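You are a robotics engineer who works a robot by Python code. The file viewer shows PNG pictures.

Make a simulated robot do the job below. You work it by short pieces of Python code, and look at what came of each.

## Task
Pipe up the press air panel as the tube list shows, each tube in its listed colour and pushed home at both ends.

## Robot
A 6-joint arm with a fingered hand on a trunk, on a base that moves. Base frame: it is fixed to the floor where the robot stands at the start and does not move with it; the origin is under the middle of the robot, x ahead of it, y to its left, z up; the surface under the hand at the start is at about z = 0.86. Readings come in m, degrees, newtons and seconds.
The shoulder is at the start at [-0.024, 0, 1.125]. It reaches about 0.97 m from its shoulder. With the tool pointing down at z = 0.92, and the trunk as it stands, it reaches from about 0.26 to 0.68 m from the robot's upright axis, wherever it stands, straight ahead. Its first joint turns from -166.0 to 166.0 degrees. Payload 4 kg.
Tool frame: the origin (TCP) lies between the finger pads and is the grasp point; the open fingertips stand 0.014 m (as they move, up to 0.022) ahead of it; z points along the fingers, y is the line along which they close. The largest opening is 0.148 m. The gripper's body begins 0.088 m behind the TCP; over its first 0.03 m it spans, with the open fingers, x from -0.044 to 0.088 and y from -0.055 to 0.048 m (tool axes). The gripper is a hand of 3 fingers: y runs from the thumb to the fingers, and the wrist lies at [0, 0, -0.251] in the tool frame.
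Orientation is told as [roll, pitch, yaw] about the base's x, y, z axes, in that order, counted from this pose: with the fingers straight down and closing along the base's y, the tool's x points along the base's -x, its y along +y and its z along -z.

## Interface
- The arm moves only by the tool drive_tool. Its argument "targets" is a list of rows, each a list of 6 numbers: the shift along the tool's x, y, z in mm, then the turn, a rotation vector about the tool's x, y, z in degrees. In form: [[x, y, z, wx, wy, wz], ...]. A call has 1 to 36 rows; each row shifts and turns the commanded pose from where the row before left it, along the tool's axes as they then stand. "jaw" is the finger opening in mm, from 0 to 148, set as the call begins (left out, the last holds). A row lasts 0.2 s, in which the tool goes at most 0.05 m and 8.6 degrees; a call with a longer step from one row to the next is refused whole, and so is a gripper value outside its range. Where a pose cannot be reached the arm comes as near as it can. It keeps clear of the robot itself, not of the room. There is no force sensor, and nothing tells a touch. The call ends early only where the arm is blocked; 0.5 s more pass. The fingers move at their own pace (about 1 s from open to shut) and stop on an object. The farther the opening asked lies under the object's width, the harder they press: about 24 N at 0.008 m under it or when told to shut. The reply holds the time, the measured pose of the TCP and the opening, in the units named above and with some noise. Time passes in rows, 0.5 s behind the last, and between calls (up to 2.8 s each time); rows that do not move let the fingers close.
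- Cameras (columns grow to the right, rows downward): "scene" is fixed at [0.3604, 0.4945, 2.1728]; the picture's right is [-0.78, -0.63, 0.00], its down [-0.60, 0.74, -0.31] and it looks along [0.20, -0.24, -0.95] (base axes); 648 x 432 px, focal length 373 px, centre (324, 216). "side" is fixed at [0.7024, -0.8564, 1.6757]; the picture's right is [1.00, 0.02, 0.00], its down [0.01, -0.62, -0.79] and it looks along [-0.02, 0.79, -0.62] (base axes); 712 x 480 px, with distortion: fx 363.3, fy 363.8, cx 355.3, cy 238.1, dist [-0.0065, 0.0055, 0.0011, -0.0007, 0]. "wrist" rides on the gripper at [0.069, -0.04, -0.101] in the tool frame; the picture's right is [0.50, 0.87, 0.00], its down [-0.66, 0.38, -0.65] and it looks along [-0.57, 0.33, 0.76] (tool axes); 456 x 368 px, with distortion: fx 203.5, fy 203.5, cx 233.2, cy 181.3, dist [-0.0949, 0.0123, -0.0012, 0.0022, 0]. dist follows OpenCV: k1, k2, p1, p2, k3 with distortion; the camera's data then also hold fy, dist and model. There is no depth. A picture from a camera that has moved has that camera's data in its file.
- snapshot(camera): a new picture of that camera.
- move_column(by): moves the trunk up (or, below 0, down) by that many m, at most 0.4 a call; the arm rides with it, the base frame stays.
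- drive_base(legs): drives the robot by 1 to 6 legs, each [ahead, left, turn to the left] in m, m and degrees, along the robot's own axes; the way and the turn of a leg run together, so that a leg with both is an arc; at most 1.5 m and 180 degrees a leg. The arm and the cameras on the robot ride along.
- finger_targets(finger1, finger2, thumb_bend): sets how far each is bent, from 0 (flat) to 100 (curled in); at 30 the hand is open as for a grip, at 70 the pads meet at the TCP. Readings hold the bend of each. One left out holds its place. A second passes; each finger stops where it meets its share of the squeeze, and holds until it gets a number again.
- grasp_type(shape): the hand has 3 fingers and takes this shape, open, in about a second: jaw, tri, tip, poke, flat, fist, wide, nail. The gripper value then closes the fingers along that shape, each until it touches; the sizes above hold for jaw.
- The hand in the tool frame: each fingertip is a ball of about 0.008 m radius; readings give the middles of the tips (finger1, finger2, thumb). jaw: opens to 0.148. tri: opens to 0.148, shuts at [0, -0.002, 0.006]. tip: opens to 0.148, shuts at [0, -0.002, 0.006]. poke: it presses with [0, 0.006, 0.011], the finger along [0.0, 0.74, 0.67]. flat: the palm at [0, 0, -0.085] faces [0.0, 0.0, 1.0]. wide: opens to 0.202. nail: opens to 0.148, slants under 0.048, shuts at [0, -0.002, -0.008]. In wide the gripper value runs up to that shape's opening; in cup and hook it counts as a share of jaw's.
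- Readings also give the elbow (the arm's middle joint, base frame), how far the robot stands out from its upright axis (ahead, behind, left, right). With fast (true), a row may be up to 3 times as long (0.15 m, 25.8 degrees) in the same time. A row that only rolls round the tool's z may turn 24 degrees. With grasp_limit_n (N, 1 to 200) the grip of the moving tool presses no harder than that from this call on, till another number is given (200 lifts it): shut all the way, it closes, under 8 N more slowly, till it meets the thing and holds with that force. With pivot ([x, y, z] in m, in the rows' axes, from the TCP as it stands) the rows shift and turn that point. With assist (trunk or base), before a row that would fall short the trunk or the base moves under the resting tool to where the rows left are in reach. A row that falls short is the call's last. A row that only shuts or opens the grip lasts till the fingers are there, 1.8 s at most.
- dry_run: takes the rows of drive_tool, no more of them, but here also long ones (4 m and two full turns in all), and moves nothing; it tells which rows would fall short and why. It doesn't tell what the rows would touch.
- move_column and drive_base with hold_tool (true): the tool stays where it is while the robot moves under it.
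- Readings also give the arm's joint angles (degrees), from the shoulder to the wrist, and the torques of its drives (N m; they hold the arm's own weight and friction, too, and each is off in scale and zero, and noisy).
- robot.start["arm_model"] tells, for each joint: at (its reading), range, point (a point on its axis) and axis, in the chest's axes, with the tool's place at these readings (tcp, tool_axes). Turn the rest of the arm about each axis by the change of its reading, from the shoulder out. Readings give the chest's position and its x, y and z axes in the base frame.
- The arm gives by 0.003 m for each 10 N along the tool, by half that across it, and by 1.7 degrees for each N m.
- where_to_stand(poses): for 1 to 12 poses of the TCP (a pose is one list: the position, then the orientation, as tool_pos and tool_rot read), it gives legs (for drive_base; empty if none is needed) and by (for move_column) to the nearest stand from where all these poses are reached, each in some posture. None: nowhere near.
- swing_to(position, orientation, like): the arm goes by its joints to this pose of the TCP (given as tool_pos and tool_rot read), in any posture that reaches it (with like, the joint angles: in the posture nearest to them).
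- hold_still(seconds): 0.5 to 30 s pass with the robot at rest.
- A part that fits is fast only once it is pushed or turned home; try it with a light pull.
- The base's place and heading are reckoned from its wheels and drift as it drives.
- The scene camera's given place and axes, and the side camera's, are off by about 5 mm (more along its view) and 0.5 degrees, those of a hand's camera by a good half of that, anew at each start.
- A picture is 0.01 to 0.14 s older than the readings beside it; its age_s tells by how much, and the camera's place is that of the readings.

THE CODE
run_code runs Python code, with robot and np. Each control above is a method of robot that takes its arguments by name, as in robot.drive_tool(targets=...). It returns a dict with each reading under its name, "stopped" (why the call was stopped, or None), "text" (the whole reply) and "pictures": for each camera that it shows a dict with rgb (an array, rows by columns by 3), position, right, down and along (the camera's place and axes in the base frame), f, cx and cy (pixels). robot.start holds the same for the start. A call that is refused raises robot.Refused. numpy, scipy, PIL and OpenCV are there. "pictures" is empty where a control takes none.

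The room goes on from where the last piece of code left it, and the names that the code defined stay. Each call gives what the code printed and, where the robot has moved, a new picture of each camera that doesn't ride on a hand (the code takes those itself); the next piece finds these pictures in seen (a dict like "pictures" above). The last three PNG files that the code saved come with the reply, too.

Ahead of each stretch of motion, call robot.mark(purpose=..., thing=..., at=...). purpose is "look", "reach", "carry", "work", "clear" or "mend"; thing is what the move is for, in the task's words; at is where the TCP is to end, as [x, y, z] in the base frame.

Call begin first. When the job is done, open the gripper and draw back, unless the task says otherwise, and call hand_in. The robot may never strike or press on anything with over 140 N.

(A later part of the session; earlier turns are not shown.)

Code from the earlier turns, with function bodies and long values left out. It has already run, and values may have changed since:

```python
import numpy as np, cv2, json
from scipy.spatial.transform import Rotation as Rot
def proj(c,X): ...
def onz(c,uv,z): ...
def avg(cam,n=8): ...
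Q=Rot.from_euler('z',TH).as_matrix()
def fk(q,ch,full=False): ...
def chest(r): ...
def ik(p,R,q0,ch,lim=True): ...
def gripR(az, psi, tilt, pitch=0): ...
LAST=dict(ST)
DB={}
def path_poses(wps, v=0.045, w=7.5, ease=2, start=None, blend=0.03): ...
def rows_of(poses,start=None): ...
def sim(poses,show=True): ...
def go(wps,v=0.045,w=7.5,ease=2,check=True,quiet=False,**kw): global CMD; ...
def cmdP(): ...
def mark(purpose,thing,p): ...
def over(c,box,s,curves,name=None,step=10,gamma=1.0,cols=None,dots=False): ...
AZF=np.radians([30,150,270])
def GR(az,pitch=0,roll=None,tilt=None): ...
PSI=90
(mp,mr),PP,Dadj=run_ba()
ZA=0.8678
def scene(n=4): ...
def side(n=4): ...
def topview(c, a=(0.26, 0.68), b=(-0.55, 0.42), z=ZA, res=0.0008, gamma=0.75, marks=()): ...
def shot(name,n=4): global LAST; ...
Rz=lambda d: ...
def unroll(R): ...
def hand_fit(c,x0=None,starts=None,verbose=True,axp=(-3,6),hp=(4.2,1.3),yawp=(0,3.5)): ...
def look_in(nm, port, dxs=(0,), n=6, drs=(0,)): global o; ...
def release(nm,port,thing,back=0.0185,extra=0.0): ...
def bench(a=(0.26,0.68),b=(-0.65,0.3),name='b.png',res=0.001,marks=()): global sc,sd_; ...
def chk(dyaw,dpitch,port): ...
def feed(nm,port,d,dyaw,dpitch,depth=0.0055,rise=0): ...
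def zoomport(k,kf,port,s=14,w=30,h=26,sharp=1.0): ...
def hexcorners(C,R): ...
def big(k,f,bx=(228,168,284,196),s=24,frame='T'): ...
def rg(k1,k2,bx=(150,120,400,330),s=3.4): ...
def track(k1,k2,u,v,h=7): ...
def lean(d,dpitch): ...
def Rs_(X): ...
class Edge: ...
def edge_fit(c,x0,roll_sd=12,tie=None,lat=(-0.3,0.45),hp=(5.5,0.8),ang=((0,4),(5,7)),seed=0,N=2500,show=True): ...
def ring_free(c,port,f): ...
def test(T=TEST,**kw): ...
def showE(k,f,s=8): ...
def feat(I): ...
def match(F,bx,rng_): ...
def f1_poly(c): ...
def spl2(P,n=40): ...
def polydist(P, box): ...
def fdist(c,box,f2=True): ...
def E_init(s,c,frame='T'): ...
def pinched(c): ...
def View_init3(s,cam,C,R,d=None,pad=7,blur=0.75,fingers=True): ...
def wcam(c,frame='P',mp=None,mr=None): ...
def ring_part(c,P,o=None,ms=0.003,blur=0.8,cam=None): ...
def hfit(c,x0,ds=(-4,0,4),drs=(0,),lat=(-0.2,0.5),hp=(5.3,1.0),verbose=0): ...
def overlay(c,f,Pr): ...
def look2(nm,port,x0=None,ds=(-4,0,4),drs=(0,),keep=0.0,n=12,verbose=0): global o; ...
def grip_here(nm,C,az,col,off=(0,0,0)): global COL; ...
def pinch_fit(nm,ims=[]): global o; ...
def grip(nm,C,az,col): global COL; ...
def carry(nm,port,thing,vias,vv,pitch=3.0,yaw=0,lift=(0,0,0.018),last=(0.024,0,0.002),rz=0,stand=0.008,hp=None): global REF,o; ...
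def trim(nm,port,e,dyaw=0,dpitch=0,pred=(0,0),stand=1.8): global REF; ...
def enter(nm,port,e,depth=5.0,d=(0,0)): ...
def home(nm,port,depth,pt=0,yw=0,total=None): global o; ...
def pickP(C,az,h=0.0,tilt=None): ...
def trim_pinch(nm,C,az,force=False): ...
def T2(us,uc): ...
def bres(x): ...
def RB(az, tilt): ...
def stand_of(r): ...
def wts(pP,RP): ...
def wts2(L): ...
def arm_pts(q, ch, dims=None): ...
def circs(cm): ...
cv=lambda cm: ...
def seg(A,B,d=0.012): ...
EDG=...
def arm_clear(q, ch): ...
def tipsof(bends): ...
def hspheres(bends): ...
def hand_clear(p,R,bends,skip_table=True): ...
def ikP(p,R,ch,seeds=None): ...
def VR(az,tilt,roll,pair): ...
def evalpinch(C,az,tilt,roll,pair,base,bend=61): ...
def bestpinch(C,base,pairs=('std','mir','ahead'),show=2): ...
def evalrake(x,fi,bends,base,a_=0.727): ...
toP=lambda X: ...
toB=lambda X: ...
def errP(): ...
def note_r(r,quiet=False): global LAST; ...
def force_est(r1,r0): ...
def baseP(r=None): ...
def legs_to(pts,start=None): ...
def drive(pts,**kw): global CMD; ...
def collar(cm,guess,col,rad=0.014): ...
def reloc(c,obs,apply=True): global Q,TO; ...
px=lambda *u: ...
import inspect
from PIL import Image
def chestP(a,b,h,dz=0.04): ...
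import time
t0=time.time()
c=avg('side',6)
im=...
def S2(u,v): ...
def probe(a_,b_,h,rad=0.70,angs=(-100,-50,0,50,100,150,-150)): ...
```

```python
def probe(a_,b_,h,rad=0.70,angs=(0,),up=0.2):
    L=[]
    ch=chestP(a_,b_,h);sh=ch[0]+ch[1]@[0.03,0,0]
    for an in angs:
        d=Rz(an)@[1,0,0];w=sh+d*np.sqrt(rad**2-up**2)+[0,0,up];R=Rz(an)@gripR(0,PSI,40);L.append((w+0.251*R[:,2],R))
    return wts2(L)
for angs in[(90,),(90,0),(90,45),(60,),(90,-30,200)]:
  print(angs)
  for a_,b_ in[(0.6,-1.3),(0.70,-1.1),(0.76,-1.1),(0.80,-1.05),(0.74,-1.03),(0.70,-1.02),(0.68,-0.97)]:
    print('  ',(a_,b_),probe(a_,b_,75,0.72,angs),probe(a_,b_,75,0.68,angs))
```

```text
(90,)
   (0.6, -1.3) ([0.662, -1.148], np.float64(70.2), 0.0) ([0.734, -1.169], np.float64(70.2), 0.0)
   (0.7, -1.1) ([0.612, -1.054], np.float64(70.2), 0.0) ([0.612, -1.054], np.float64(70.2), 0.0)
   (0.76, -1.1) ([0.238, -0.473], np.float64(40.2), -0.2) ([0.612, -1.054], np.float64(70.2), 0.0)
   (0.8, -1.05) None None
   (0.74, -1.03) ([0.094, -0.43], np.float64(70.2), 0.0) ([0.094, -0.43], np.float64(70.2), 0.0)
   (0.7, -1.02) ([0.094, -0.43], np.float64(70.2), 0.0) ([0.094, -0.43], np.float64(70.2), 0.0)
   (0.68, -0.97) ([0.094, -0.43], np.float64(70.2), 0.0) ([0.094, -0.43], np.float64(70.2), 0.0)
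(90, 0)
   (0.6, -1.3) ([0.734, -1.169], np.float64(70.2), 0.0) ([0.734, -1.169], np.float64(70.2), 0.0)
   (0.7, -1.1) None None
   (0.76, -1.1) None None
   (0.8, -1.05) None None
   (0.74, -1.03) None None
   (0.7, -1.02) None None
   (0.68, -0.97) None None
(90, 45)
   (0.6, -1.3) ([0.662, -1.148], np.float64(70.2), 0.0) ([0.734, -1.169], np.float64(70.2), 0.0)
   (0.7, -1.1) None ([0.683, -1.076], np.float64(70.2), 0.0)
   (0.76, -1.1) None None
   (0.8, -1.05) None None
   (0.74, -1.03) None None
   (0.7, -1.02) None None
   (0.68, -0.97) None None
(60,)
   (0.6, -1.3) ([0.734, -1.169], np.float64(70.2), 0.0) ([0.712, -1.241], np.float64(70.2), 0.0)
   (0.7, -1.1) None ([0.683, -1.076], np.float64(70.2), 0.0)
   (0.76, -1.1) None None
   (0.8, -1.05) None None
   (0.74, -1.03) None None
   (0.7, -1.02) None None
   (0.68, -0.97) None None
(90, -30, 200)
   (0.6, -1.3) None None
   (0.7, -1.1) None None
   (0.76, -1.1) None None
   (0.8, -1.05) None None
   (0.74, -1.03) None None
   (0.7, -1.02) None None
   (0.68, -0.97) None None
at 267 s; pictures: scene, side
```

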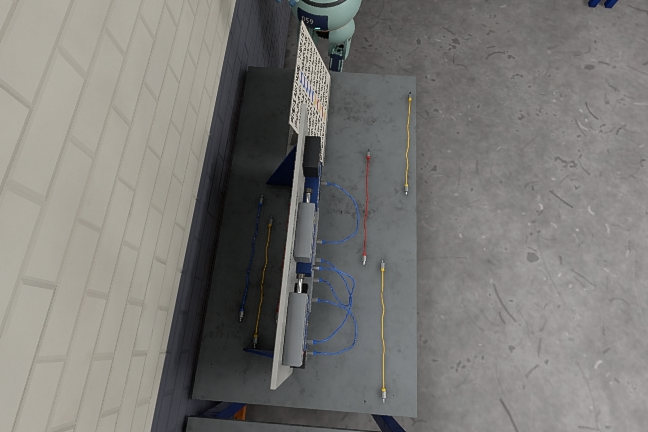

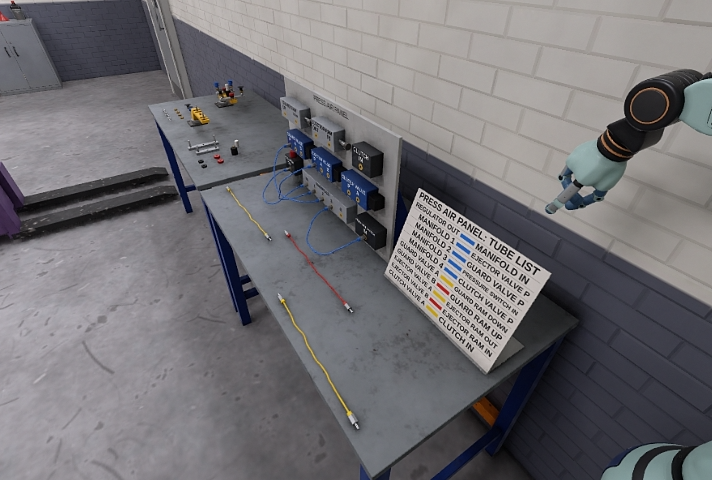

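```python
S_=set()
for an in(90,70,50,20,0):
  for a_,b_ in[(0.76,-1.1),(0.80,-1.05),(0.8,-1.2),(0.74,-1.03),(0.70,-1.0)]:
    o_=[]
    for rad in(0.64,0.61,0.58,0.55):
        r_=probe(a_,b_,75,rad,(an,));o_.append(r_ and (r_[0],float(r_[1]),r_[2]))
        if r_:S_.add((tuple(r_[0]),float(r_[1]),r_[2]))
    print(an,(a_,b_),o_)
print(sorted(S_))
```

```text
90 (0.76, -1.1) [([0.612, -1.054], 70.2, 0.0), ([0.612, -1.054], 70.2, 0.0), ([0.683, -1.076], 70.2, 0.0), ([0.683, -1.076], 70.2, 0.0)]
90 (0.8, -1.05) [([0.683, -1.076], 70.2, 0.0), ([0.683, -1.076], 70.2, 0.0), ([0.683, -1.076], 70.2, 0.0), ([0.683, -1.076], 70.2, 0.0)]
90 (0.8, -1.2) [([0.683, -1.076], 70.2, 0.0), ([0.662, -1.148], 70.2, 0.0), ([0.734, -1.169], 70.2, 0.0), ([0.734, -1.169], 70.2, 0.0)]
90 (0.74, -1.03) [([0.612, -1.054], 70.2, 0.0), ([0.612, -1.054], 70.2, 0.0), ([0.612, -1.054], 70.2, 0.0), ([0.612, -1.054], 70.2, 0.0)]
90 (0.7, -1.0) [([0.094, -0.43], 70.2, 0.0), ([0.612, -1.054], 70.2, 0.0), ([0.612, -1.054], 70.2, 0.0), ([0.612, -1.054], 70.2, 0.0)]
70 (0.76, -1.1) [([0.683, -1.076], 70.2, 0.0), ([0.683, -1.076], 70.2, 0.0), ([0.683, -1.076], 70.2, 0.0), ([0.683, -1.076], 70.2, 0.0)]
70 (0.8, -1.05) [None, ([0.683, -1.076], 70.2, 0.0), ([0.683, -1.076], 70.2, 0.0), ([0.683, -1.076], 70.2, 0.0)]
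70 (0.8, -1.2) [([0.683, -1.076], 70.2, 0.0), ([0.683, -1.076], 70.2, 0.0), ([0.734, -1.169], 70.2, 0.0), ([0.734, -1.169], 70.2, 0.0)]
70 (0.74, -1.03) [None, ([0.683, -1.076], 70.2, 0.0), ([0.683, -1.076], 70.2, 0.0), ([0.683, -1.076], 70.2, 0.0)]
70 (0.7, -1.0) [None, ([0.683, -1.076], 70.2, 0.0), ([0.683, -1.076], 70.2, 0.0), ([0.683, -1.076], 70.2, 0.0)]
50 (0.76, -1.1) [([0.683, -1.076], 70.2, 0.0), ([0.683, -1.076], 70.2, 0.0), ([0.683, -1.076], 70.2, 0.0), ([0.683, -1.076], 70.2, 0.0)]
50 (0.8, -1.05) [None, None, ([0.683, -1.076], 70.2, 0.0), ([0.683, -1.076], 70.2, 0.0)]
50 (0.8, -1.2) [([0.683, -1.076], 70.2, 0.0), ([0.683, -1.076], 70.2, 0.0), ([0.683, -1.076], 70.2, 0.0), ([0.734, -1.169], 70.2, 0.0)]
50 (0.74, -1.03) [None, ([0.683, -1.076], 70.2, 0.0), ([0.683, -1.076], 70.2, 0.0), ([0.683, -1.076], 70.2, 0.0)]
50 (0.7, -1.0) [None, ([0.683, -1.076], 70.2, 0.0), ([0.683, -1.076], 70.2, 0.0), ([0.683, -1.076], 70.2, 0.0)]
20 (0.76, -1.1) [([0.734, -1.169], 70.2, 0.0), ([0.734, -1.169], 70.2, 0.0), ([0.734, -1.169], 70.2, 0.0), ([0.734, -1.169], 70.2, 0.0)]
20 (0.8, -1.05) [None, None, ([0.734, -1.169], 70.2, 0.0), ([0.734, -1.169], 70.2, 0.0)]
20 (0.8, -1.2) [([0.734, -1.169], 100.2, 0.0), ([0.734, -1.169], 70.2, 0.0), ([0.734, -1.169], 70.2, 0.0), ([0.734, -1.169], 70.2, 0.0)]
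20 (0.74, -1.03) [None, ([0.734, -1.169], 70.2, 0.0), ([0.734, -1.169], 70.2, 0.0), ([0.734, -1.169], 70.2, 0.0)]
20 (0.7, -1.0) [([0.734, -1.169], 70.2, 0.0), ([0.734, -1.169], 70.2, 0.0), ([0.734, -1.169], 70.2, 0.0), ([0.734, -1.169], 70.2, 0.0)]
0 (0.76, -1.1) [([0.734, -1.169], 70.2, 0.0), ([0.734, -1.169], 70.2, 0.0), ([0.734, -1.169], 70.2, 0.0), ([0.734, -1.169], 70.2, 0.0)]
0 (0.8, -1.05) [None, ([0.734, -1.169], 70.2, 0.0), ([0.734, -1.169], 70.2, 0.0), ([0.734, -1.169], 70.2, 0.0)]
0 (0.8, -1.2) [None, ([0.734, -1.169], 70.2, 0.0), ([0.734, -1.169], 70.2, 0.0), ([0.734, -1.169], 70.2, 0.0)]
0 (0.74, -1.03) [([0.734, -1.169], 70.2, 0.0), ([0.734, -1.169], 70.2, 0.0), ([0.734, -1.169], 70.2, 0.0), ([0.734, -1.169], 70.2, 0.0)]
0 (0.7, -1.0) [([0.734, -1.169], 70.2, 0.0), ([0.734, -1.169], 70.2, 0.0), ([0.734, -1.169], 70.2, 0.0), ([0.734, -1.169], 70.2, 0.0)]
[((0.094, -0.43), 70.2, 0.0), ((0.612, -1.054), 70.2, 0.0), ((0.662, -1.148), 70.2, 0.0), ((0.683, -1.076), 70.2, 0.0), ((0.734, -1.169), 70.2, 0.0), ((0.734, -1.169), 100.2, 0.0)]
at 267 s; pictures: scene, side
```

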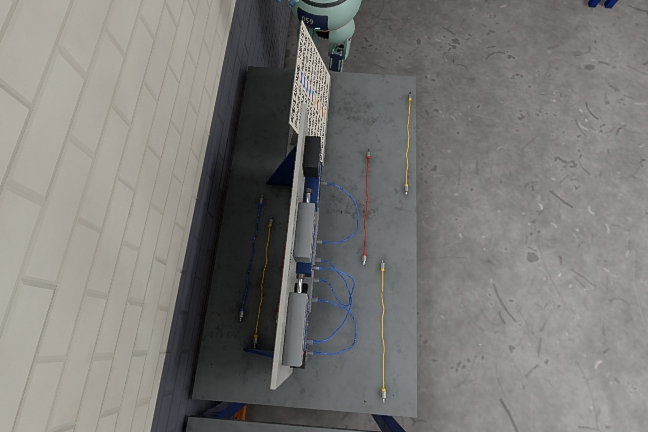

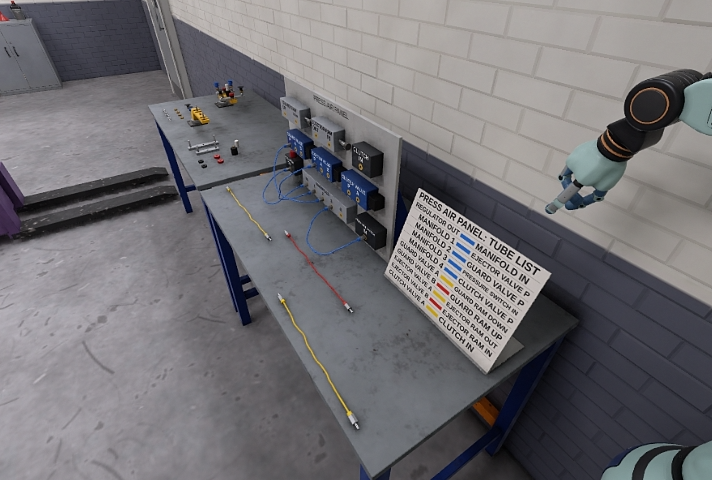

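```python
from scipy.optimize import minimize
_seed=[None]
def ikP(p,R,ch,seeds=None):
    # analytic arm angles, wrist by iteration from best seed
    best=None;w=p-0.251*R[:,2];v=ch[1].T@(w-ch[0]);j1=-np.degrees(np.arctan2(v[1],v[0]))
    S=([_seed[0]] if _seed[0] is not None else [])+[[j1,60,0,45,s5,40,s7] for s5,s7 in((60,0),(60,120),(60,-120))]
    for s_ in S:
        q,e=ik(p,R,s_,ch)
        if best is None or e<best[1]-1e-5:best=(q,e)
        if e<1e-4:break
    if best[1]<1e-4 and best[0][5]>0:_seed[0]=best[0]
    return best
def soft(d,k=400):
    v=np.array(list(d.values()));return -np.log(np.exp(-k*(v-v.min())).sum())/k+v.min()
def opt_pinch(C,base,pair,az0,tl0):
    sg=np.sign(az0)
    def f(x):
        m,d,q=evalpinch(C,x[0],x[1],x[2],pair,base)
        return -soft(d)+1e-4*(max(0,abs(x[0]-90*sg)-30)**2+max(0,abs(x[2])-10)**2)
    _seed[0]=None
    s=minimize(f,[az0,tl0,0],method='Nelder-Mead',options=dict(maxfev=90,initial_simplex=np.array([az0,tl0,0])+np.r_[[[0,0,0]],np.diag([8,6,5])]))
    m,d,q=evalpinch(C,*s.x,pair,base);print(pair,round(m*1e3),np.round(s.x),{k:round(v*1e3) for k,v in d.items() if v<0.03},np.round(q));return s.x
t0=time.time()
STANDS=[(0.745,-1.068,80),(0.72,-1.038,80),(0.70,-1.015,75)]
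for base in STANDS:
    print('base',base)
    for pair,az0,tl0 in(('std',-70,-55),('std',110,50),('mir',-70,-55)):opt_pinch((0.807,-0.187,ZA),base,pair,az0,tl0)
print(time.time()-t0)
```

```text
base (0.745, -1.068, 80)
std 9 [-72. -64.   6.] {'up-sign': 10, 'hand-gusR': 10, 'hand-table': 17, 'reach': 9} [ 2. 85.  0. 32. 94. 29. 77.]
std 1 [ 97.  50. -12.] {'up-sign': 2, 'hand-gusR': 1, 'reach': 4} [ -0.  84.   0.  27.  52.  26. -51.]
mir 10 [-72. -65.   6.] {'up-sign': 10, 'hand-gusR': 10, 'hand-table': 16, 'reach': 10} [  2.  85.   0.  33.  95.  29. -44.]
base (0.72, -1.038, 80)
std -2 [-60. -71.   4.] {'up-sign': -2, 'wr-wall': 6, 'hand-gusR': 20, 'hand-table': 4, 'reach': 3} [ 8. 90.  0. 26. 93. 47. 70.]
std -9 [113.  50. -11.] {'up-sign': -9, 'wr-wall': 27, 'hand-gusR': -8, 'hand-table': 30, 'reach': -2} [  6.  92.   0.  11.  53.  47. -61.]
mir -2 [-60. -71.   4.] {'up-sign': -2, 'wr-wall': 6, 'hand-gusR': 15, 'hand-table': 4, 'reach': 3} [  8.  90.   0.  26.  93.  46. -49.]
base (0.7, -1.015, 75)
std -2 [-93. -48.  10.] {'up-sign': -2, 'fore-sign': 15, 'fore-gus': 29, 'wr-gus': 23, 'hand-gusR': 1} [ -4.  69.   0.  56.  80.  12. 103.]
std -3 [98. 46.  1.] {'up-sign': -3, 'fore-sign': 17, 'fore-gus': 26, 'wr-gus': 20, 'hand-gusR': 1} [ -4.  69.   0.  56.  64.  14. -78.]
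mir -2 [-94. -48.  10.] {'up-sign': -2, 'fore-sign': 14, 'fore-gus': 26, 'wr-gus': 21, 'hand-gusR': 1} [ -4.  69.   0.  56.  75.  12. -12.]
6.800519943237305
at 267 s; pictures: none, as the robot has not moved
```

```python
def opt_rake(a_,b_,base,fi,bends,x0s,show=True):
    best=None
    for x0 in x0s:
        def f(x):
            m,d,q,p,R=evalrake(np.r_[x,b_],fi,bends,base,a_);return -soft(d)
        _seed[0]=None
        s=minimize(f,x0,method='Nelder-Mead',options=dict(maxfev=140,initial_simplex=np.array(x0)+np.r_[[[0,0,0]],np.diag([8,6,15])]))
        if best is None or s.fun<best.fun:best=s
    m,d,q,p,R=evalrake(np.r_[best.x,b_],fi,bends,base,a_)
    if show:print('b',b_,round(m*1e3),np.round(best.x),'tcp',np.round(p,3),'wr',np.round(p-0.251*R[:,2],3),{k:round(v*1e3) for k,v in d.items() if v<0.03},np.round(q))
    return best.x
t0=time.time()
for base in STANDS[:2]:
    print('base',base)
    for b_ in(-0.28,-0.255,-0.23,-0.2):
        opt_rake(0.727,b_,base,1,[100,30,100],[(120,53,170),(110,60,140),(125,55,210),(110,55,100)])
print(time.time()-t0)
```

```text
base (0.745, -1.068, 80)
b -0.28 6 [128.  56. 189.] tcp [ 0.781 -0.223  0.897] wr [ 0.91  -0.387  1.036] {'up-sign': 15, 'hand-gusR': 6, 'fing-gusR': 21, 'reach': 8, 'oth-table': 28} [ 3. 84.  0. 24. 65. 46. 99.]
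b -0.255 9 [121.  58. 187.] tcp [ 0.785 -0.205  0.9  ] wr [ 0.895 -0.386  1.035] {'up-sign': 11, 'hand-gusR': 9, 'reach': 10, 'oth-table': 28} [ 2. 83.  0. 27. 68. 39. 97.]
b -0.23 11 [117.  67. 185.] tcp [ 0.791 -0.189  0.904] wr [ 0.894 -0.395  1.002] {'up-sign': 11, 'hand-gusR': 11, 'reach': 12, 'oth-table': 26} [ 2. 85.  0. 29. 90. 35. 78.]
b -0.2 7 [110.  73. 188.] tcp [ 0.798 -0.171  0.9  ] wr [ 0.88  -0.396  0.974] {'up-sign': 7, 'hand-gusR': 9, 'hand-table': 22, 'reach': 9, 'oth-table': 24} [  1.  89.   0.  25. 105.  31.  71.]
base (0.72, -1.038, 80)
b -0.28 3 [109.  36. 172.] tcp [ 0.777 -0.223  0.904] wr [ 0.824 -0.364  1.107] {'up-sign': 4, 'fore-sign': 23, 'wr-gus': 22, 'hand-gusR': 3, 'fing-gusR': 26} [ -1.  69.   0.  46.  30.  32. 123.]
b -0.255 5 [106.  44. 182.] tcp [ 0.791 -0.212  0.901] wr [ 0.84  -0.381  1.08 ] {'up-sign': 5, 'hand-gusR': 5} [  0.  68.   0.  52.  52.  23. 113.]
b -0.23 3 [100.  49. 174.] tcp [ 0.788 -0.191  0.91 ] wr [ 0.822 -0.378  1.074] {'up-sign': 3, 'fore-sign': 21, 'wr-gus': 23, 'hand-gusR': 4} [ -1.  69.   0.  51.  62.  16. 101.]
b -0.2 -4 [ 94.  54. 173.] tcp [ 0.791 -0.17   0.913] wr [ 0.807 -0.373  1.061] {'up-sign': -4, 'fore-sign': 7, 'fore-gus': 17, 'wr-gus': 11, 'hand-gusR': -2, 'oth-table': 29} [-3. 71.  0. 49. 75. 10. 91.]
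34.98978328704834
at 267 s; pictures: none, as the robot has not moved
```

```python
def chestP(a,b,h,z=1.1674):
    t=(1.1674-z)/0.038;x=-0.0393-0.0142*t;ln=4.28+3.32*t
    Rh=Rz(h);return np.array([a,b,0])+Rh@np.array([x,0,z]),Rh@Rot.from_euler('y',ln,degrees=True).as_matrix()
def tipsof(bends):
    o_=[]
    for az,b_ in zip(AZF,bends):
        e=np.array([np.cos(az),np.sin(az),0])
        if b_<0:o_.append((e*0.109+[0,0,-0.012]).tolist())
        elif b_<90:o_.append((e*(0.008+(70-b_)*0.00187)+[0,0,0.006]).tolist())
        else:o_.append((e*-0.029+[0,0,-0.04]).tolist())
    return o_
t0=time.time()
for base in[(0.745,-1.068,90,1.1674),(0.745,-1.068,90,1.13),(0.745,-1.068,100,1.09),(0.745,-1.068,180,1.1674),(0.725,-1.068,180,1.13)]:
    print('base',base)
    for bd in(30,-1):
        for b_ in(-0.255,):
            opt_rake(0.727,b_,base,1,[100,bd,100],[(120,57,185),(112,65,185)])
    opt_pinch((0.807,-0.187,ZA),base,'std',-72,-62)
print(time.time()-t0)
```

```text
base (0.745, -1.068, 90, 1.1674)
b -0.255 8 [120.  57. 192.] tcp [ 0.79  -0.207  0.894] wr [ 0.896 -0.388  1.032] {'up-sign': 11, 'hand-gusR': 8, 'reach': 9, 'oth-table': 28} [ 12.  84.   0.  26.  67.  38. 104.]
b -0.255 14 [115.  70. 184.] tcp [ 0.805 -0.189  0.91 ] wr [ 0.904 -0.403  0.994] {'up-sign': 14, 'hand-gusR': 14, 'reach': 15, 'oth-table': 27} [13. 85.  0. 32. 99. 36. 69.]
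std 8 [-72. -65.   5.] {'up-sign': 9, 'hand-gusR': 9, 'hand-table': 16, 'reach': 8} [12. 85.  0. 32. 95. 29. 76.]
base (0.745, -1.068, 90, 1.13)
b -0.255 5 [120.  58. 186.] tcp [ 0.787 -0.207  0.901] wr [ 0.893 -0.392  1.033] {'up-sign': 11, 'hand-gusR': 5, 'reach': 7, 'oth-table': 28} [ 12.  79.   0.  22.  64.  40. 105.]
b -0.255 12 [112.  67. 188.] tcp [ 0.81  -0.191  0.903] wr [ 0.898 -0.405  1.001] {'up-sign': 13, 'hand-gusR': 12, 'reach': 13, 'oth-table': 28} [12. 78.  0. 31. 89. 32. 85.]
std 6 [-74. -66.   7.] {'up-sign': 10, 'hand-gusR': 7, 'hand-table': 13, 'reach': 6} [11. 80.  0. 29. 92. 29. 84.]
base (0.745, -1.068, 100, 1.09)
b -0.255 2 [120.  62. 187.] tcp [ 0.788 -0.208  0.901] wr [ 0.899 -0.401  1.018] {'hand-gusR': 2, 'fing-gusR': 30, 'reach': 3, 'oth-table': 27} [ 22.  79.   0.  12.  65.  43. 110.]
b -0.255 10 [112.  68. 181.] tcp [ 0.804 -0.191  0.915] wr [ 0.89  -0.407  1.008] {'up-sign': 18, 'hand-gusR': 10, 'reach': 11, 'oth-table': 28} [21. 72.  0. 28. 86. 32. 86.]
std 3 [-73. -67.   5.] {'up-sign': 22, 'hand-gusR': 4, 'hand-table': 11, 'reach': 3} [20. 76.  0. 26. 87. 28. 90.]
base (0.745, -1.068, 180, 1.1674)
b -0.255 12 [122.  56. 190.] tcp [ 0.787 -0.204  0.896] wr [ 0.899 -0.381  1.035] {'up-sign': 15, 'hand-gusR': 12, 'reach': 13, 'oth-table': 28} [101.  87.   0.  31.  73.  40.  98.]
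b -0.255 18 [116.  69. 185.] tcp [ 0.803 -0.186  0.907] wr [ 0.907 -0.396  0.998] {'up-sign': 18, 'hand-gusR': 18, 'reach': 19, 'oth-table': 28} [102.  88.   0.  35. 101.  38.  70.]
std 13 [-73. -62.  10.] {'up-sign': 13, 'hand-gusR': 14, 'hand-table': 20, 'reach': 14} [100.  87.   0.  36.  97.  31.  82.]
base (0.725, -1.068, 180, 1.13)
b -0.255 12 [126.  64. 194.] tcp [ 0.789 -0.204  0.892] wr [ 0.923 -0.387  1.001] {'up-sign': 12, 'wr-wall': 18, 'hand-gusR': 12, 'reach': 13, 'oth-table': 26} [103.  87.   0.  31.  86.  47.  92.]
b -0.255 12 [120.  78. 185.] tcp [ 0.802 -0.187  0.912] wr [ 0.924 -0.399  0.966] {'up-sign': 12, 'wr-wall': 16, 'hand-gusR': 18, 'hand-table': 25, 'reach': 18, 'oth-table': 25} [103.  88.   0.  35. 111.  47.  64.]
std 9 [-65. -66.   6.] {'up-sign': 9, 'wr-wall': 26, 'hand-gusR': 16, 'hand-table': 13, 'reach': 12} [102.  87.   0.  34.  97.  39.  77.]
20.749932527542114
at 267 s; pictures: none, as the robot has not moved
```

```python
ST=(0.746,-1.068,90)
for az in(90,95,100,105,110):
    for tl in(32,38,44,50):
        for ro in(-6,0):
            m,d,q=evalpinch((0.853,-0.268,ZA),az,tl,ro,'std',ST)
            if m>0.004:print(az,tl,ro,round(m*1e3),{k:round(v*1e3) for k,v in d.items() if v<0.03},np.round(q))
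opt_pinch((0.807,-0.187,ZA),ST,'ahead',108,55)
sc=scene(8);cw=wcam(shot('st1',6))
Image.fromarray(np.vstack([topview(sc,a=(0.70,0.92),b=(-0.40,0.28),res=0.0005,gamma=0.55),topview(cw,a=(0.70,0.92),b=(-0.40,0.28),res=0.0005,gamma=0.55)])).save('a.png')
```

```text
90 38 -6 7 {'up-sign': 20, 'hand-gusR': 7, 'fing-gusR': 15} [ 11.  66.   0.  59.  42.  18. -45.]
90 44 -6 5 {'up-sign': 24, 'hand-gusR': 5, 'fing-gusR': 12} [ 11.  65.   0.  65.  78.  13. -82.]
90 50 -6 6 {'up-sign': 24, 'hand-gusR': 6, 'fing-gusR': 8} [  11.   65.    0.   70.  121.   15. -124.]
95 32 -6 9 {'up-sign': 13, 'hand-gusR': 9, 'fing-gusR': 22} [ 12.  70.   0.  48.  29.  32. -36.]
95 32 0 8 {'up-sign': 13, 'hand-gusR': 8, 'fing-gusR': 21} [ 10.  68.   0.  51.  19.  27. -30.]
95 38 -6 14 {'up-sign': 20, 'hand-gusR': 14, 'fing-gusR': 19} [ 12.  67.   0.  57.  46.  22. -53.]
95 38 0 6 {'up-sign': 20, 'hand-gusR': 6, 'fing-gusR': 16} [ 11.  66.   0.  59.  37.  17. -48.]
95 44 -6 13 {'up-sign': 24, 'hand-gusR': 13, 'fing-gusR': 16} [ 13.  66.   0.  63.  74.  18. -82.]
95 44 0 7 {'up-sign': 24, 'hand-gusR': 7, 'fing-gusR': 11} [ 11.  65.   0.  65.  76.  12. -87.]
95 50 -6 12 {'up-sign': 25, 'hand-gusR': 13, 'fing-gusR': 12} [  13.   66.    0.   68.  107.   19. -115.]
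95 50 0 6 {'up-sign': 24, 'hand-gusR': 6, 'fing-gusR': 6, 'hand-table': 24} [  11.   65.    0.   69.  119.   15. -130.]
100 32 -6 14 {'up-sign': 14, 'hand-gusR': 14, 'fing-gusR': 26, 'reach': 27} [ 13.  71.   0.  45.  31.  36. -43.]
100 32 0 12 {'up-sign': 12, 'hand-gusR': 14, 'fing-gusR': 24} [ 11.  69.   0.  49.  24.  29. -39.]
100 38 -6 20 {'up-sign': 20, 'hand-gusR': 21, 'fing-gusR': 23} [ 13.  68.   0.  54.  47.  27. -59.]
100 38 0 14 {'up-sign': 20, 'hand-gusR': 14, 'fing-gusR': 19} [ 12.  67.   0.  57.  42.  21. -57.]
100 44 -6 19 {'up-sign': 24, 'hand-gusR': 20, 'fing-gusR': 19} [ 14.  67.   0.  60.  70.  23. -82.]
100 44 0 13 {'up-sign': 23, 'hand-gusR': 14, 'fing-gusR': 13} [ 12.  66.   0.  63.  73.  17. -88.]
100 50 -6 14 {'up-sign': 25, 'hand-gusR': 19, 'fing-gusR': 14} [  14.   67.    0.   65.   97.   23. -108.]
100 50 0 8 {'up-sign': 25, 'hand-gusR': 13, 'fing-gusR': 8, 'hand-table': 24} [  13.   66.    0.   67.  106.   19. -121.]
105 32 -6 17 {'up-sign': 17, 'wr-wall': 28, 'hand-gusR': 18, 'reach': 20} [ 14.  73.   0.  40.  33.  40. -48.]
105 32 0 13 {'up-sign': 13, 'hand-gusR': 19, 'fing-gusR': 25} [ 12.  70.   0.  47.  28.  33. -47.]
105 38 -6 21 {'up-sign': 21, 'wr-wall': 25, 'hand-gusR': 25, 'fing-gusR': 26} [ 14.  70.   0.  50.  47.  32. -63.]
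105 38 0 19 {'up-sign': 19, 'hand-gusR': 21, 'fing-gusR': 19} [ 13.  68.   0.  55.  45.  25. -64.]
105 44 -6 21 {'up-sign': 25, 'wr-wall': 21, 'hand-gusR': 27, 'fing-gusR': 21} [ 15.  69.   0.  57.  67.  28. -82.]
105 44 0 14 {'up-sign': 24, 'hand-gusR': 20, 'fing-gusR': 14} [ 14.  67.   0.  60.  70.  22. -89.]
105 50 -6 17 {'up-sign': 27, 'wr-wall': 19, 'hand-gusR': 26, 'fing-gusR': 17} [  16.   68.    0.   62.   88.   27. -104.]
105 50 0 10 {'up-sign': 25, 'hand-gusR': 20, 'fing-gusR': 10, 'hand-table': 24} [  14.   67.    0.   65.   95.   23. -115.]
110 32 -6 12 {'up-sign': 20, 'wr-wall': 17, 'hand-gusR': 24, 'reach': 12} [ 14.  76.   0.  35.  33.  45. -52.]
110 32 0 14 {'up-sign': 14, 'hand-gusR': 24, 'fing-gusR': 25, 'reach': 24} [ 13.  72.   0.  43.  30.  37. -53.]
110 38 -6 11 {'up-sign': 23, 'wr-wall': 11, 'hand-gusR': 30, 'fing-gusR': 27, 'reach': 28} [ 15.  72.   0.  45.  46.  37. -65.]
110 38 0 20 {'up-sign': 20, 'hand-gusR': 27, 'fing-gusR': 20} [ 14.  69.   0.  51.  46.  30. -69.]
110 44 -6 6 {'up-sign': 26, 'wr-wall': 6, 'fing-gusR': 22} [ 16.  71.   0.  52.  63.  33. -82.]
110 44 0 17 {'up-sign': 24, 'wr-wall': 24, 'hand-gusR': 27, 'fing-gusR': 17} [ 15.  68.   0.  57.  66.  27. -89.]
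110 50 0 13 {'up-sign': 27, 'wr-wall': 18, 'hand-gusR': 26, 'fing-gusR': 13, 'hand-table': 24} [  16.   69.    0.   61.   87.   27. -110.]
ahead 8 [104.  58.  -9.] {'up-sign': 8, 'hand-gusR': 8, 'hand-table': 15, 'reach': 8} [11. 84.  0. 31. 79. 27. 36.]
at 267 s; pictures: a.png
```

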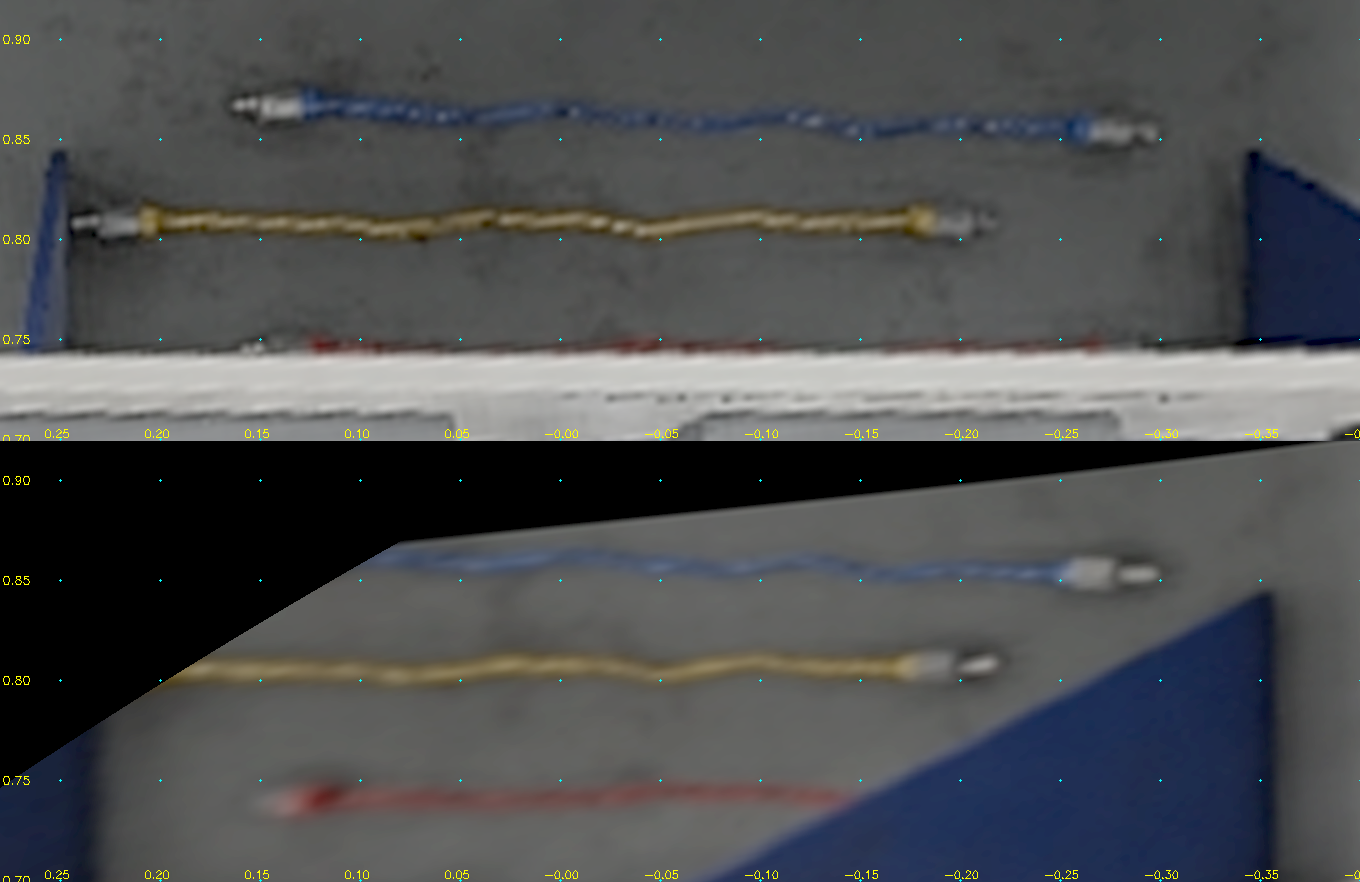

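```python
def pinchP(C,az,tilt,roll=0,h=0.0,bend=61):
    # pose whose two open tips have their middle at C (+h)
    R=GR(az,roll=roll,tilt=tilt);t=np.array(tipsof([bend,bend,100]))[:2].mean(0);return np.array(C)+[0,0,h]-R@t,R
mark('reach','blue tube (behind the panel)',pinchP((0.854,-0.272,0.873),103,38,-3)[0])
r=drive([(0.746,-1.068,90)]);print(r['text'])
c=shot('st2',6);Image.fromarray(c['rgb']).resize((1368,1104),Image.LANCZOS).save('a.png')
```

```text
[[0.1768, -0.0084, 16.67]] dt 2.1 stopped None base [ 0.743 -1.071 89.631]
time: 268.9
tool_pos: [0.9289, -0.1028, 1.2813]
tool_rot: [-24.1, -0.1, -148.4]
opening: 0.0362
shape: fingers
bend: [61.0, 61.0, 99.0]
fingertips: [[0.0211, 0.0119, 0.0052], [-0.021, 0.0126, 0.0062], [0.0001, 0.0282, -0.0392]]
joint angles: [-10.0, -8.1, 0.0, 105.4, -5.5, 54.7, -168.3]
joint torques: [0.42, -6.98, -1.26, -8.04, -0.11, -0.45, 0.16]
elbow: [1.2103, -0.4506, 1.5405]
trunk travel left (down, up): [-0.313, 0.004]
robot x, y, heading: [1.21, -0.4626, 121.1]
stands out: [0.47, 0.26, 0.335, 0.26]
chest position: [1.2314, -0.4893, 1.1671]
chest axes: [[-0.5169, 0.8528, -0.0751], [-0.8552, -0.5183, 0.0], [-0.0389, 0.0642, 0.9972]]
at 269 s; pictures: scene, side, a.png
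```

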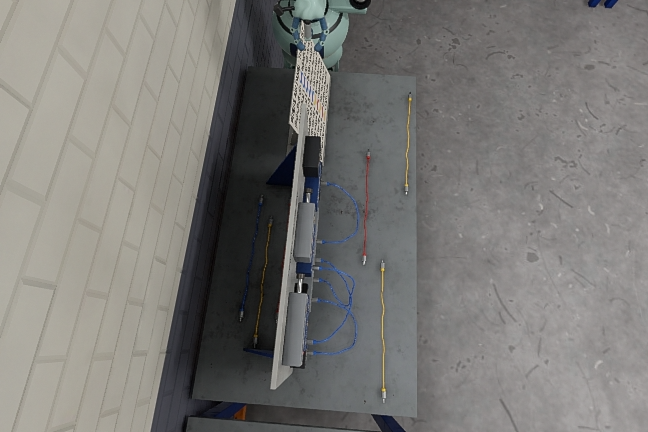

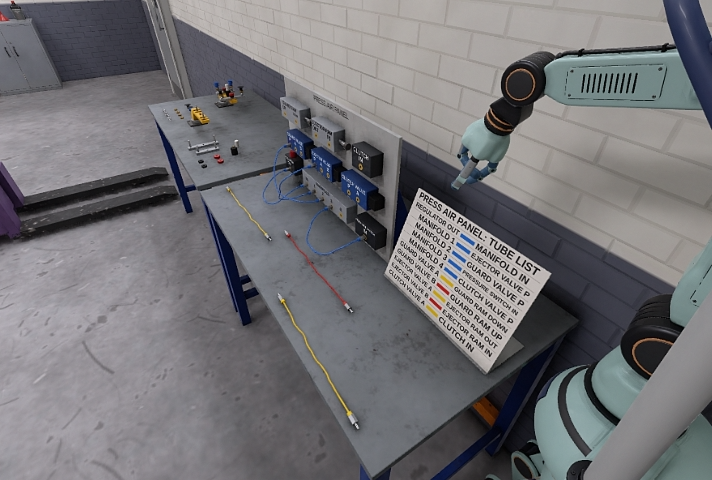

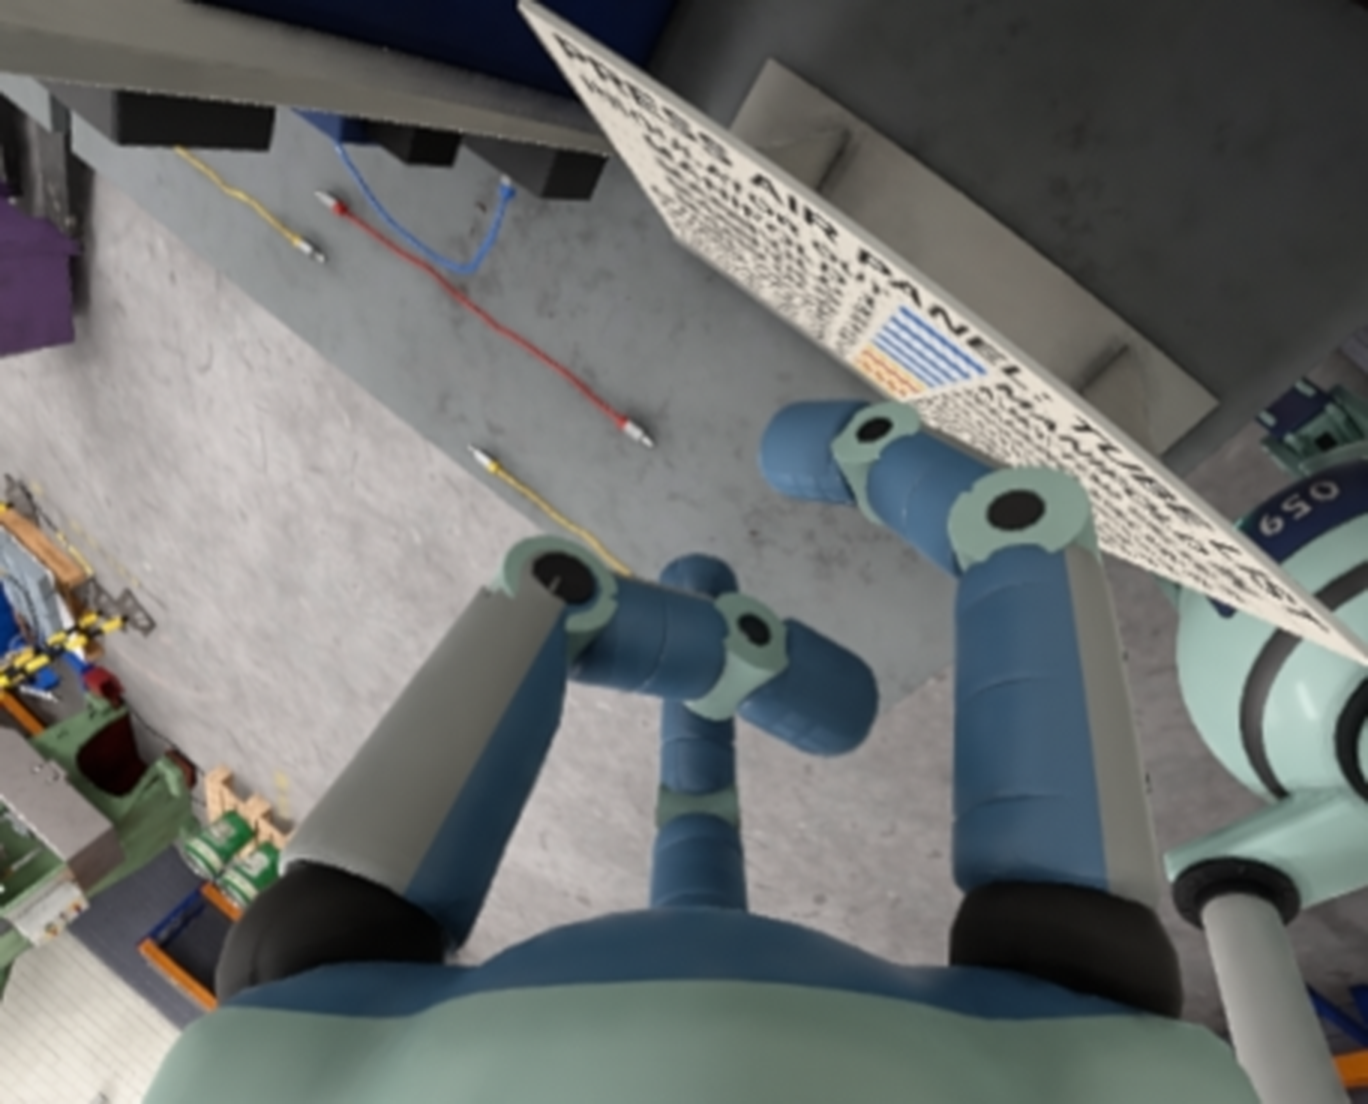

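```python
c=DB['st2'];cw=wcam(c);obs=[]
for k,g,col in(('R1R',(0.462,-0.485),'red'),('R1L',(0.461,-0.098),'red'),('Y2R',(0.393,-0.049),'yellow'),('Y1L',(0.313,-0.38),'yellow')):
    uv=collar(cw,g,col);obs.append((np.r_[g,ZA],uv));print(k,np.round(uv,1),np.round(proj(cw,np.r_[g,ZA])[0],1))
reloc(c,obs,apply=False)
cur=[proj(cw,np.linspace([.741,-.866,1.146],[.741,-.44,1.146],30)),proj(cw,np.linspace([.633,-.44,.861],[.741,-.44,1.146],30)),proj(cw,np.linspace([.633,-.44,.861],[.633,-.866,.861],30)),proj(cw,np.linspace([.783,-.44,.863],[.783,-.866,.863],30)),proj(cw,np.linspace([.678,-.408,.861],[.678,-.408,1.25],30)),proj(cw,np.linspace([.692,-.408,.861],[.692,-.408,1.25],30))]
over(cw,(0,0,456,260),3,cur,'a.png',step=0,gamma=0.7)
```

```text
R1R [206.4 139.9] [207.4 141.1]
R1L [112.9  69.4] [112.9  69.4]
Y2R [97.6 79.1] [99.1 80.8]
Y1L [164.4 155.4] [164.7 156.1]
shift mm, deg [-1.2  -3.39  0.01] +- [5.96 3.04 0.45] res [[0.3, 0.2], [-0.7, -0.9], [0.8, 0.8], [-0.4, -0.1]]
at 269 s; pictures: a.png
```

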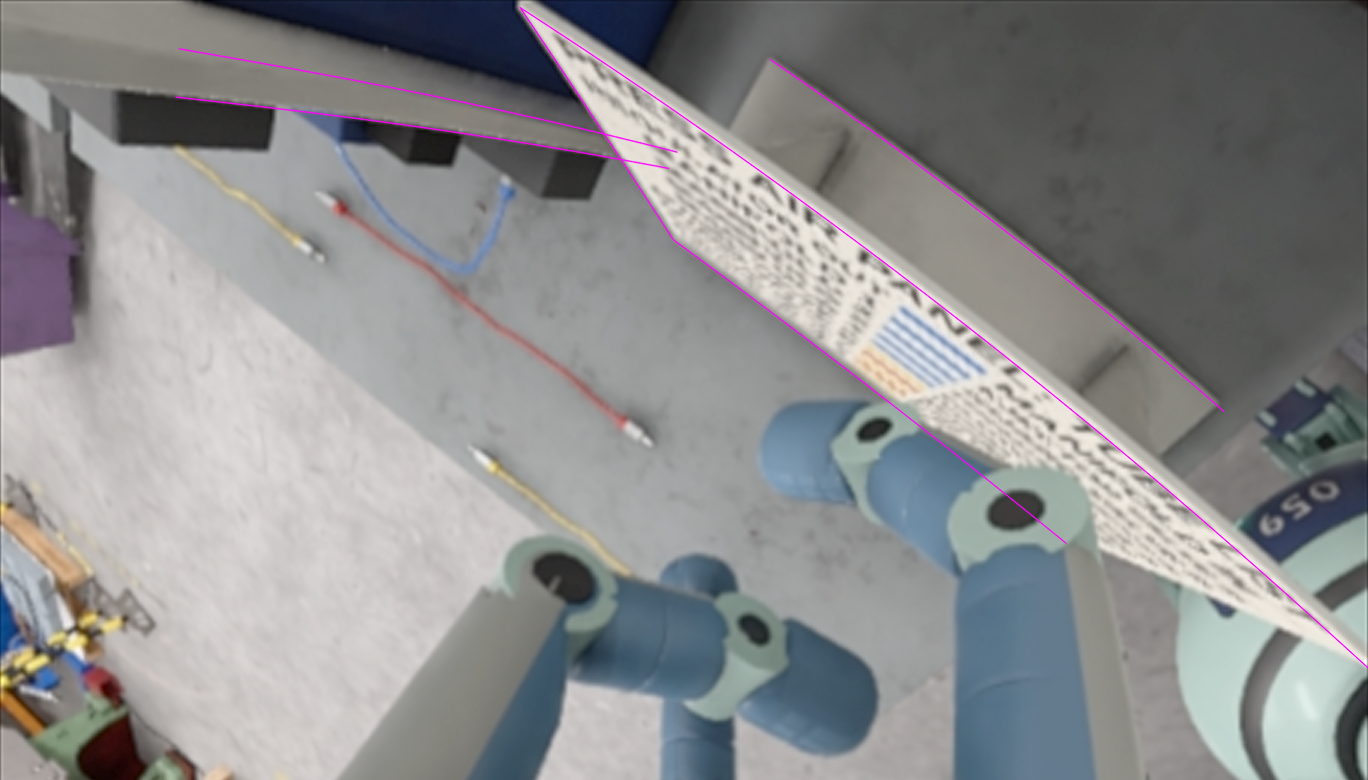

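```python
u=np.linspace(0,1,60)[:,None]
EDG['sign']=np.vstack([np.array([a_,-.866,1.146])*(1-u)+np.array([a_,-.44,1.146])*u for a_ in(.741,.7455)]+[np.array([.7455,b_,1.146])*(1-u)+np.array([.637,b_,.861])*u for b_ in(-.866,-.44)])
def chP():
    c0,A0=chest(LAST);return toP(c0),Q.T@A0
def plan2(wps,v=0.045,w=7.5,ease=2,bends=None,dry=True,lim=0.03,start=None):
    poses=path_poses(wps,v,w,ease,start=start);qs,es=sim(poses);ch=chP();worst={}
    for i,((p,R),q) in enumerate(zip(poses,qs)):
        d=arm_clear(q,ch);hc,fz=hand_clear(toP(p),Q.T@R,bends or [min(b,100) if b>90 else min(b,68) for b in LAST['bend']]);d.update(hc);d['fing-table']=fz.min()
        for k,x in d.items():
            if x<worst.get(k,(lim,))[0]:worst[k]=(x,i)
    print({k:(round(x*1e3),i) for k,(x,i) in worst.items()},'q end',np.round(qs[-1]))
    if dry:print(robot.dry_run(targets=rows_of(poses[:36]))['text'][:400])
    return poses,qs
def qpose(q):
    p,R=fk(np.array(q,float),chP());return p,R
print(cmdP()[0],LAST['joint angles'])
CB=np.array([0.854,-0.272,0.873])
ph,Rh=pinchP(CB,103,38,-3,h=0.035);qh,e=ik(ph,Rh,[13,66,0,55,45,27,-60],chP());print(np.round(qh),e)
q0=np.array(LAST['joint angles'])
W=[]
for t,dq in((0.33,[3,-4,0,0,-10,0,18]),(0.66,[5,-6,0,0,-14,2,28]),(0.9,[2,-3,0,0,-6,2,10])):
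    W.append(qpose(q0+(qh-q0)*t+dq));print(np.round(W[-1][0],3))
wps=W+[(ph,Rh)];v=[0.048,0.048,0.045,0.025]
poses,qs=plan2(wps,v,8.3)
```

```text
[ 0.691  -0.6178  1.2813] [-10.0, -8.1, 0.0, 105.4, -5.5, 54.7, -168.3]
[ 13.  63.   0.  59.  46.  27. -62.] 9.341202366113537e-06
[ 0.752 -0.475  1.238]
[ 0.841 -0.364  1.134]
[ 0.854 -0.301  0.99 ]
n 25 maxerr 0.0 qmin [  -9.   -7.    0.   59.   -5.   27. -167.] qmax [ 13.  63.   0. 105.  46.  55. -62.] dq [2. 6. 0. 4. 6. 2. 7.]
{'fing-gusR': (27, 21)} q end [ 13.  63.   0.  59.  46.  27. -62.]
every row is in reach
fingertips at the last pose, as now bent (base frame): [[0.874, 0.261, 0.909], [0.903, 0.292, 0.906], [0.901, 0.267, 0.952]]
at 269 s; pictures: scene, side
```

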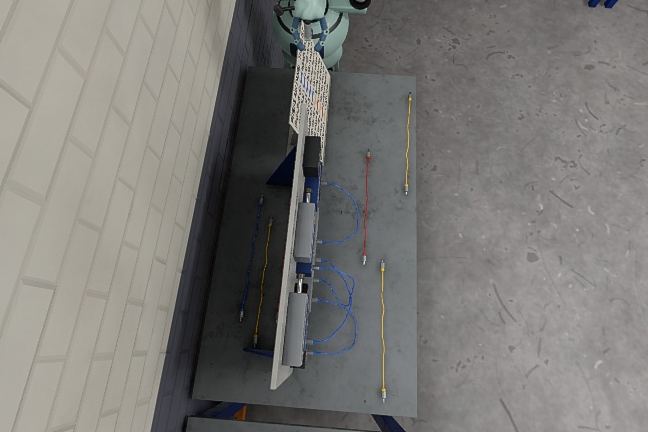

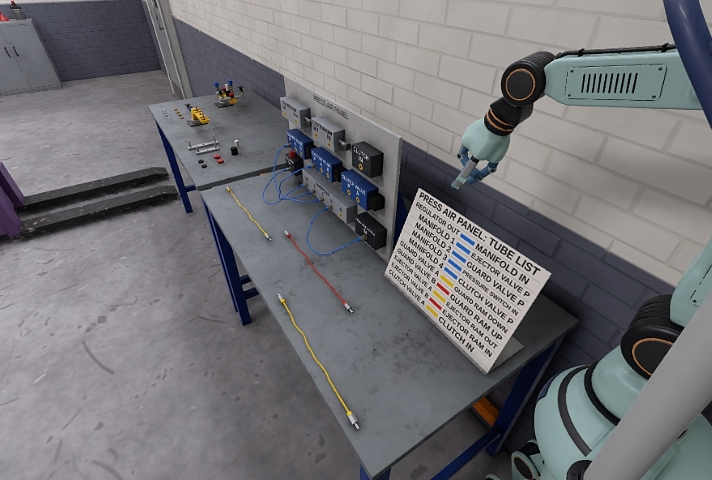

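```python
mark('reach','blue tube (behind the panel)',pinchP(CB,103,38,-3)[0])
go(wps,v,8.3)
c=shot('b5hov',6);Image.fromarray((255*(c['rgb']/255.)**0.7).astype(np.uint8)).resize((1368,1104),Image.LANCZOS).save('a.png')
```

```text
t 274.2 stop None P [ 0.8575 -0.2864  0.9054] err [ 0.6 -1.3  0.3] q [13.1, 62.6, 0.0, 59.9, 46.4, 26.3, -62.5]
at 274 s; pictures: scene, side, a.png
```

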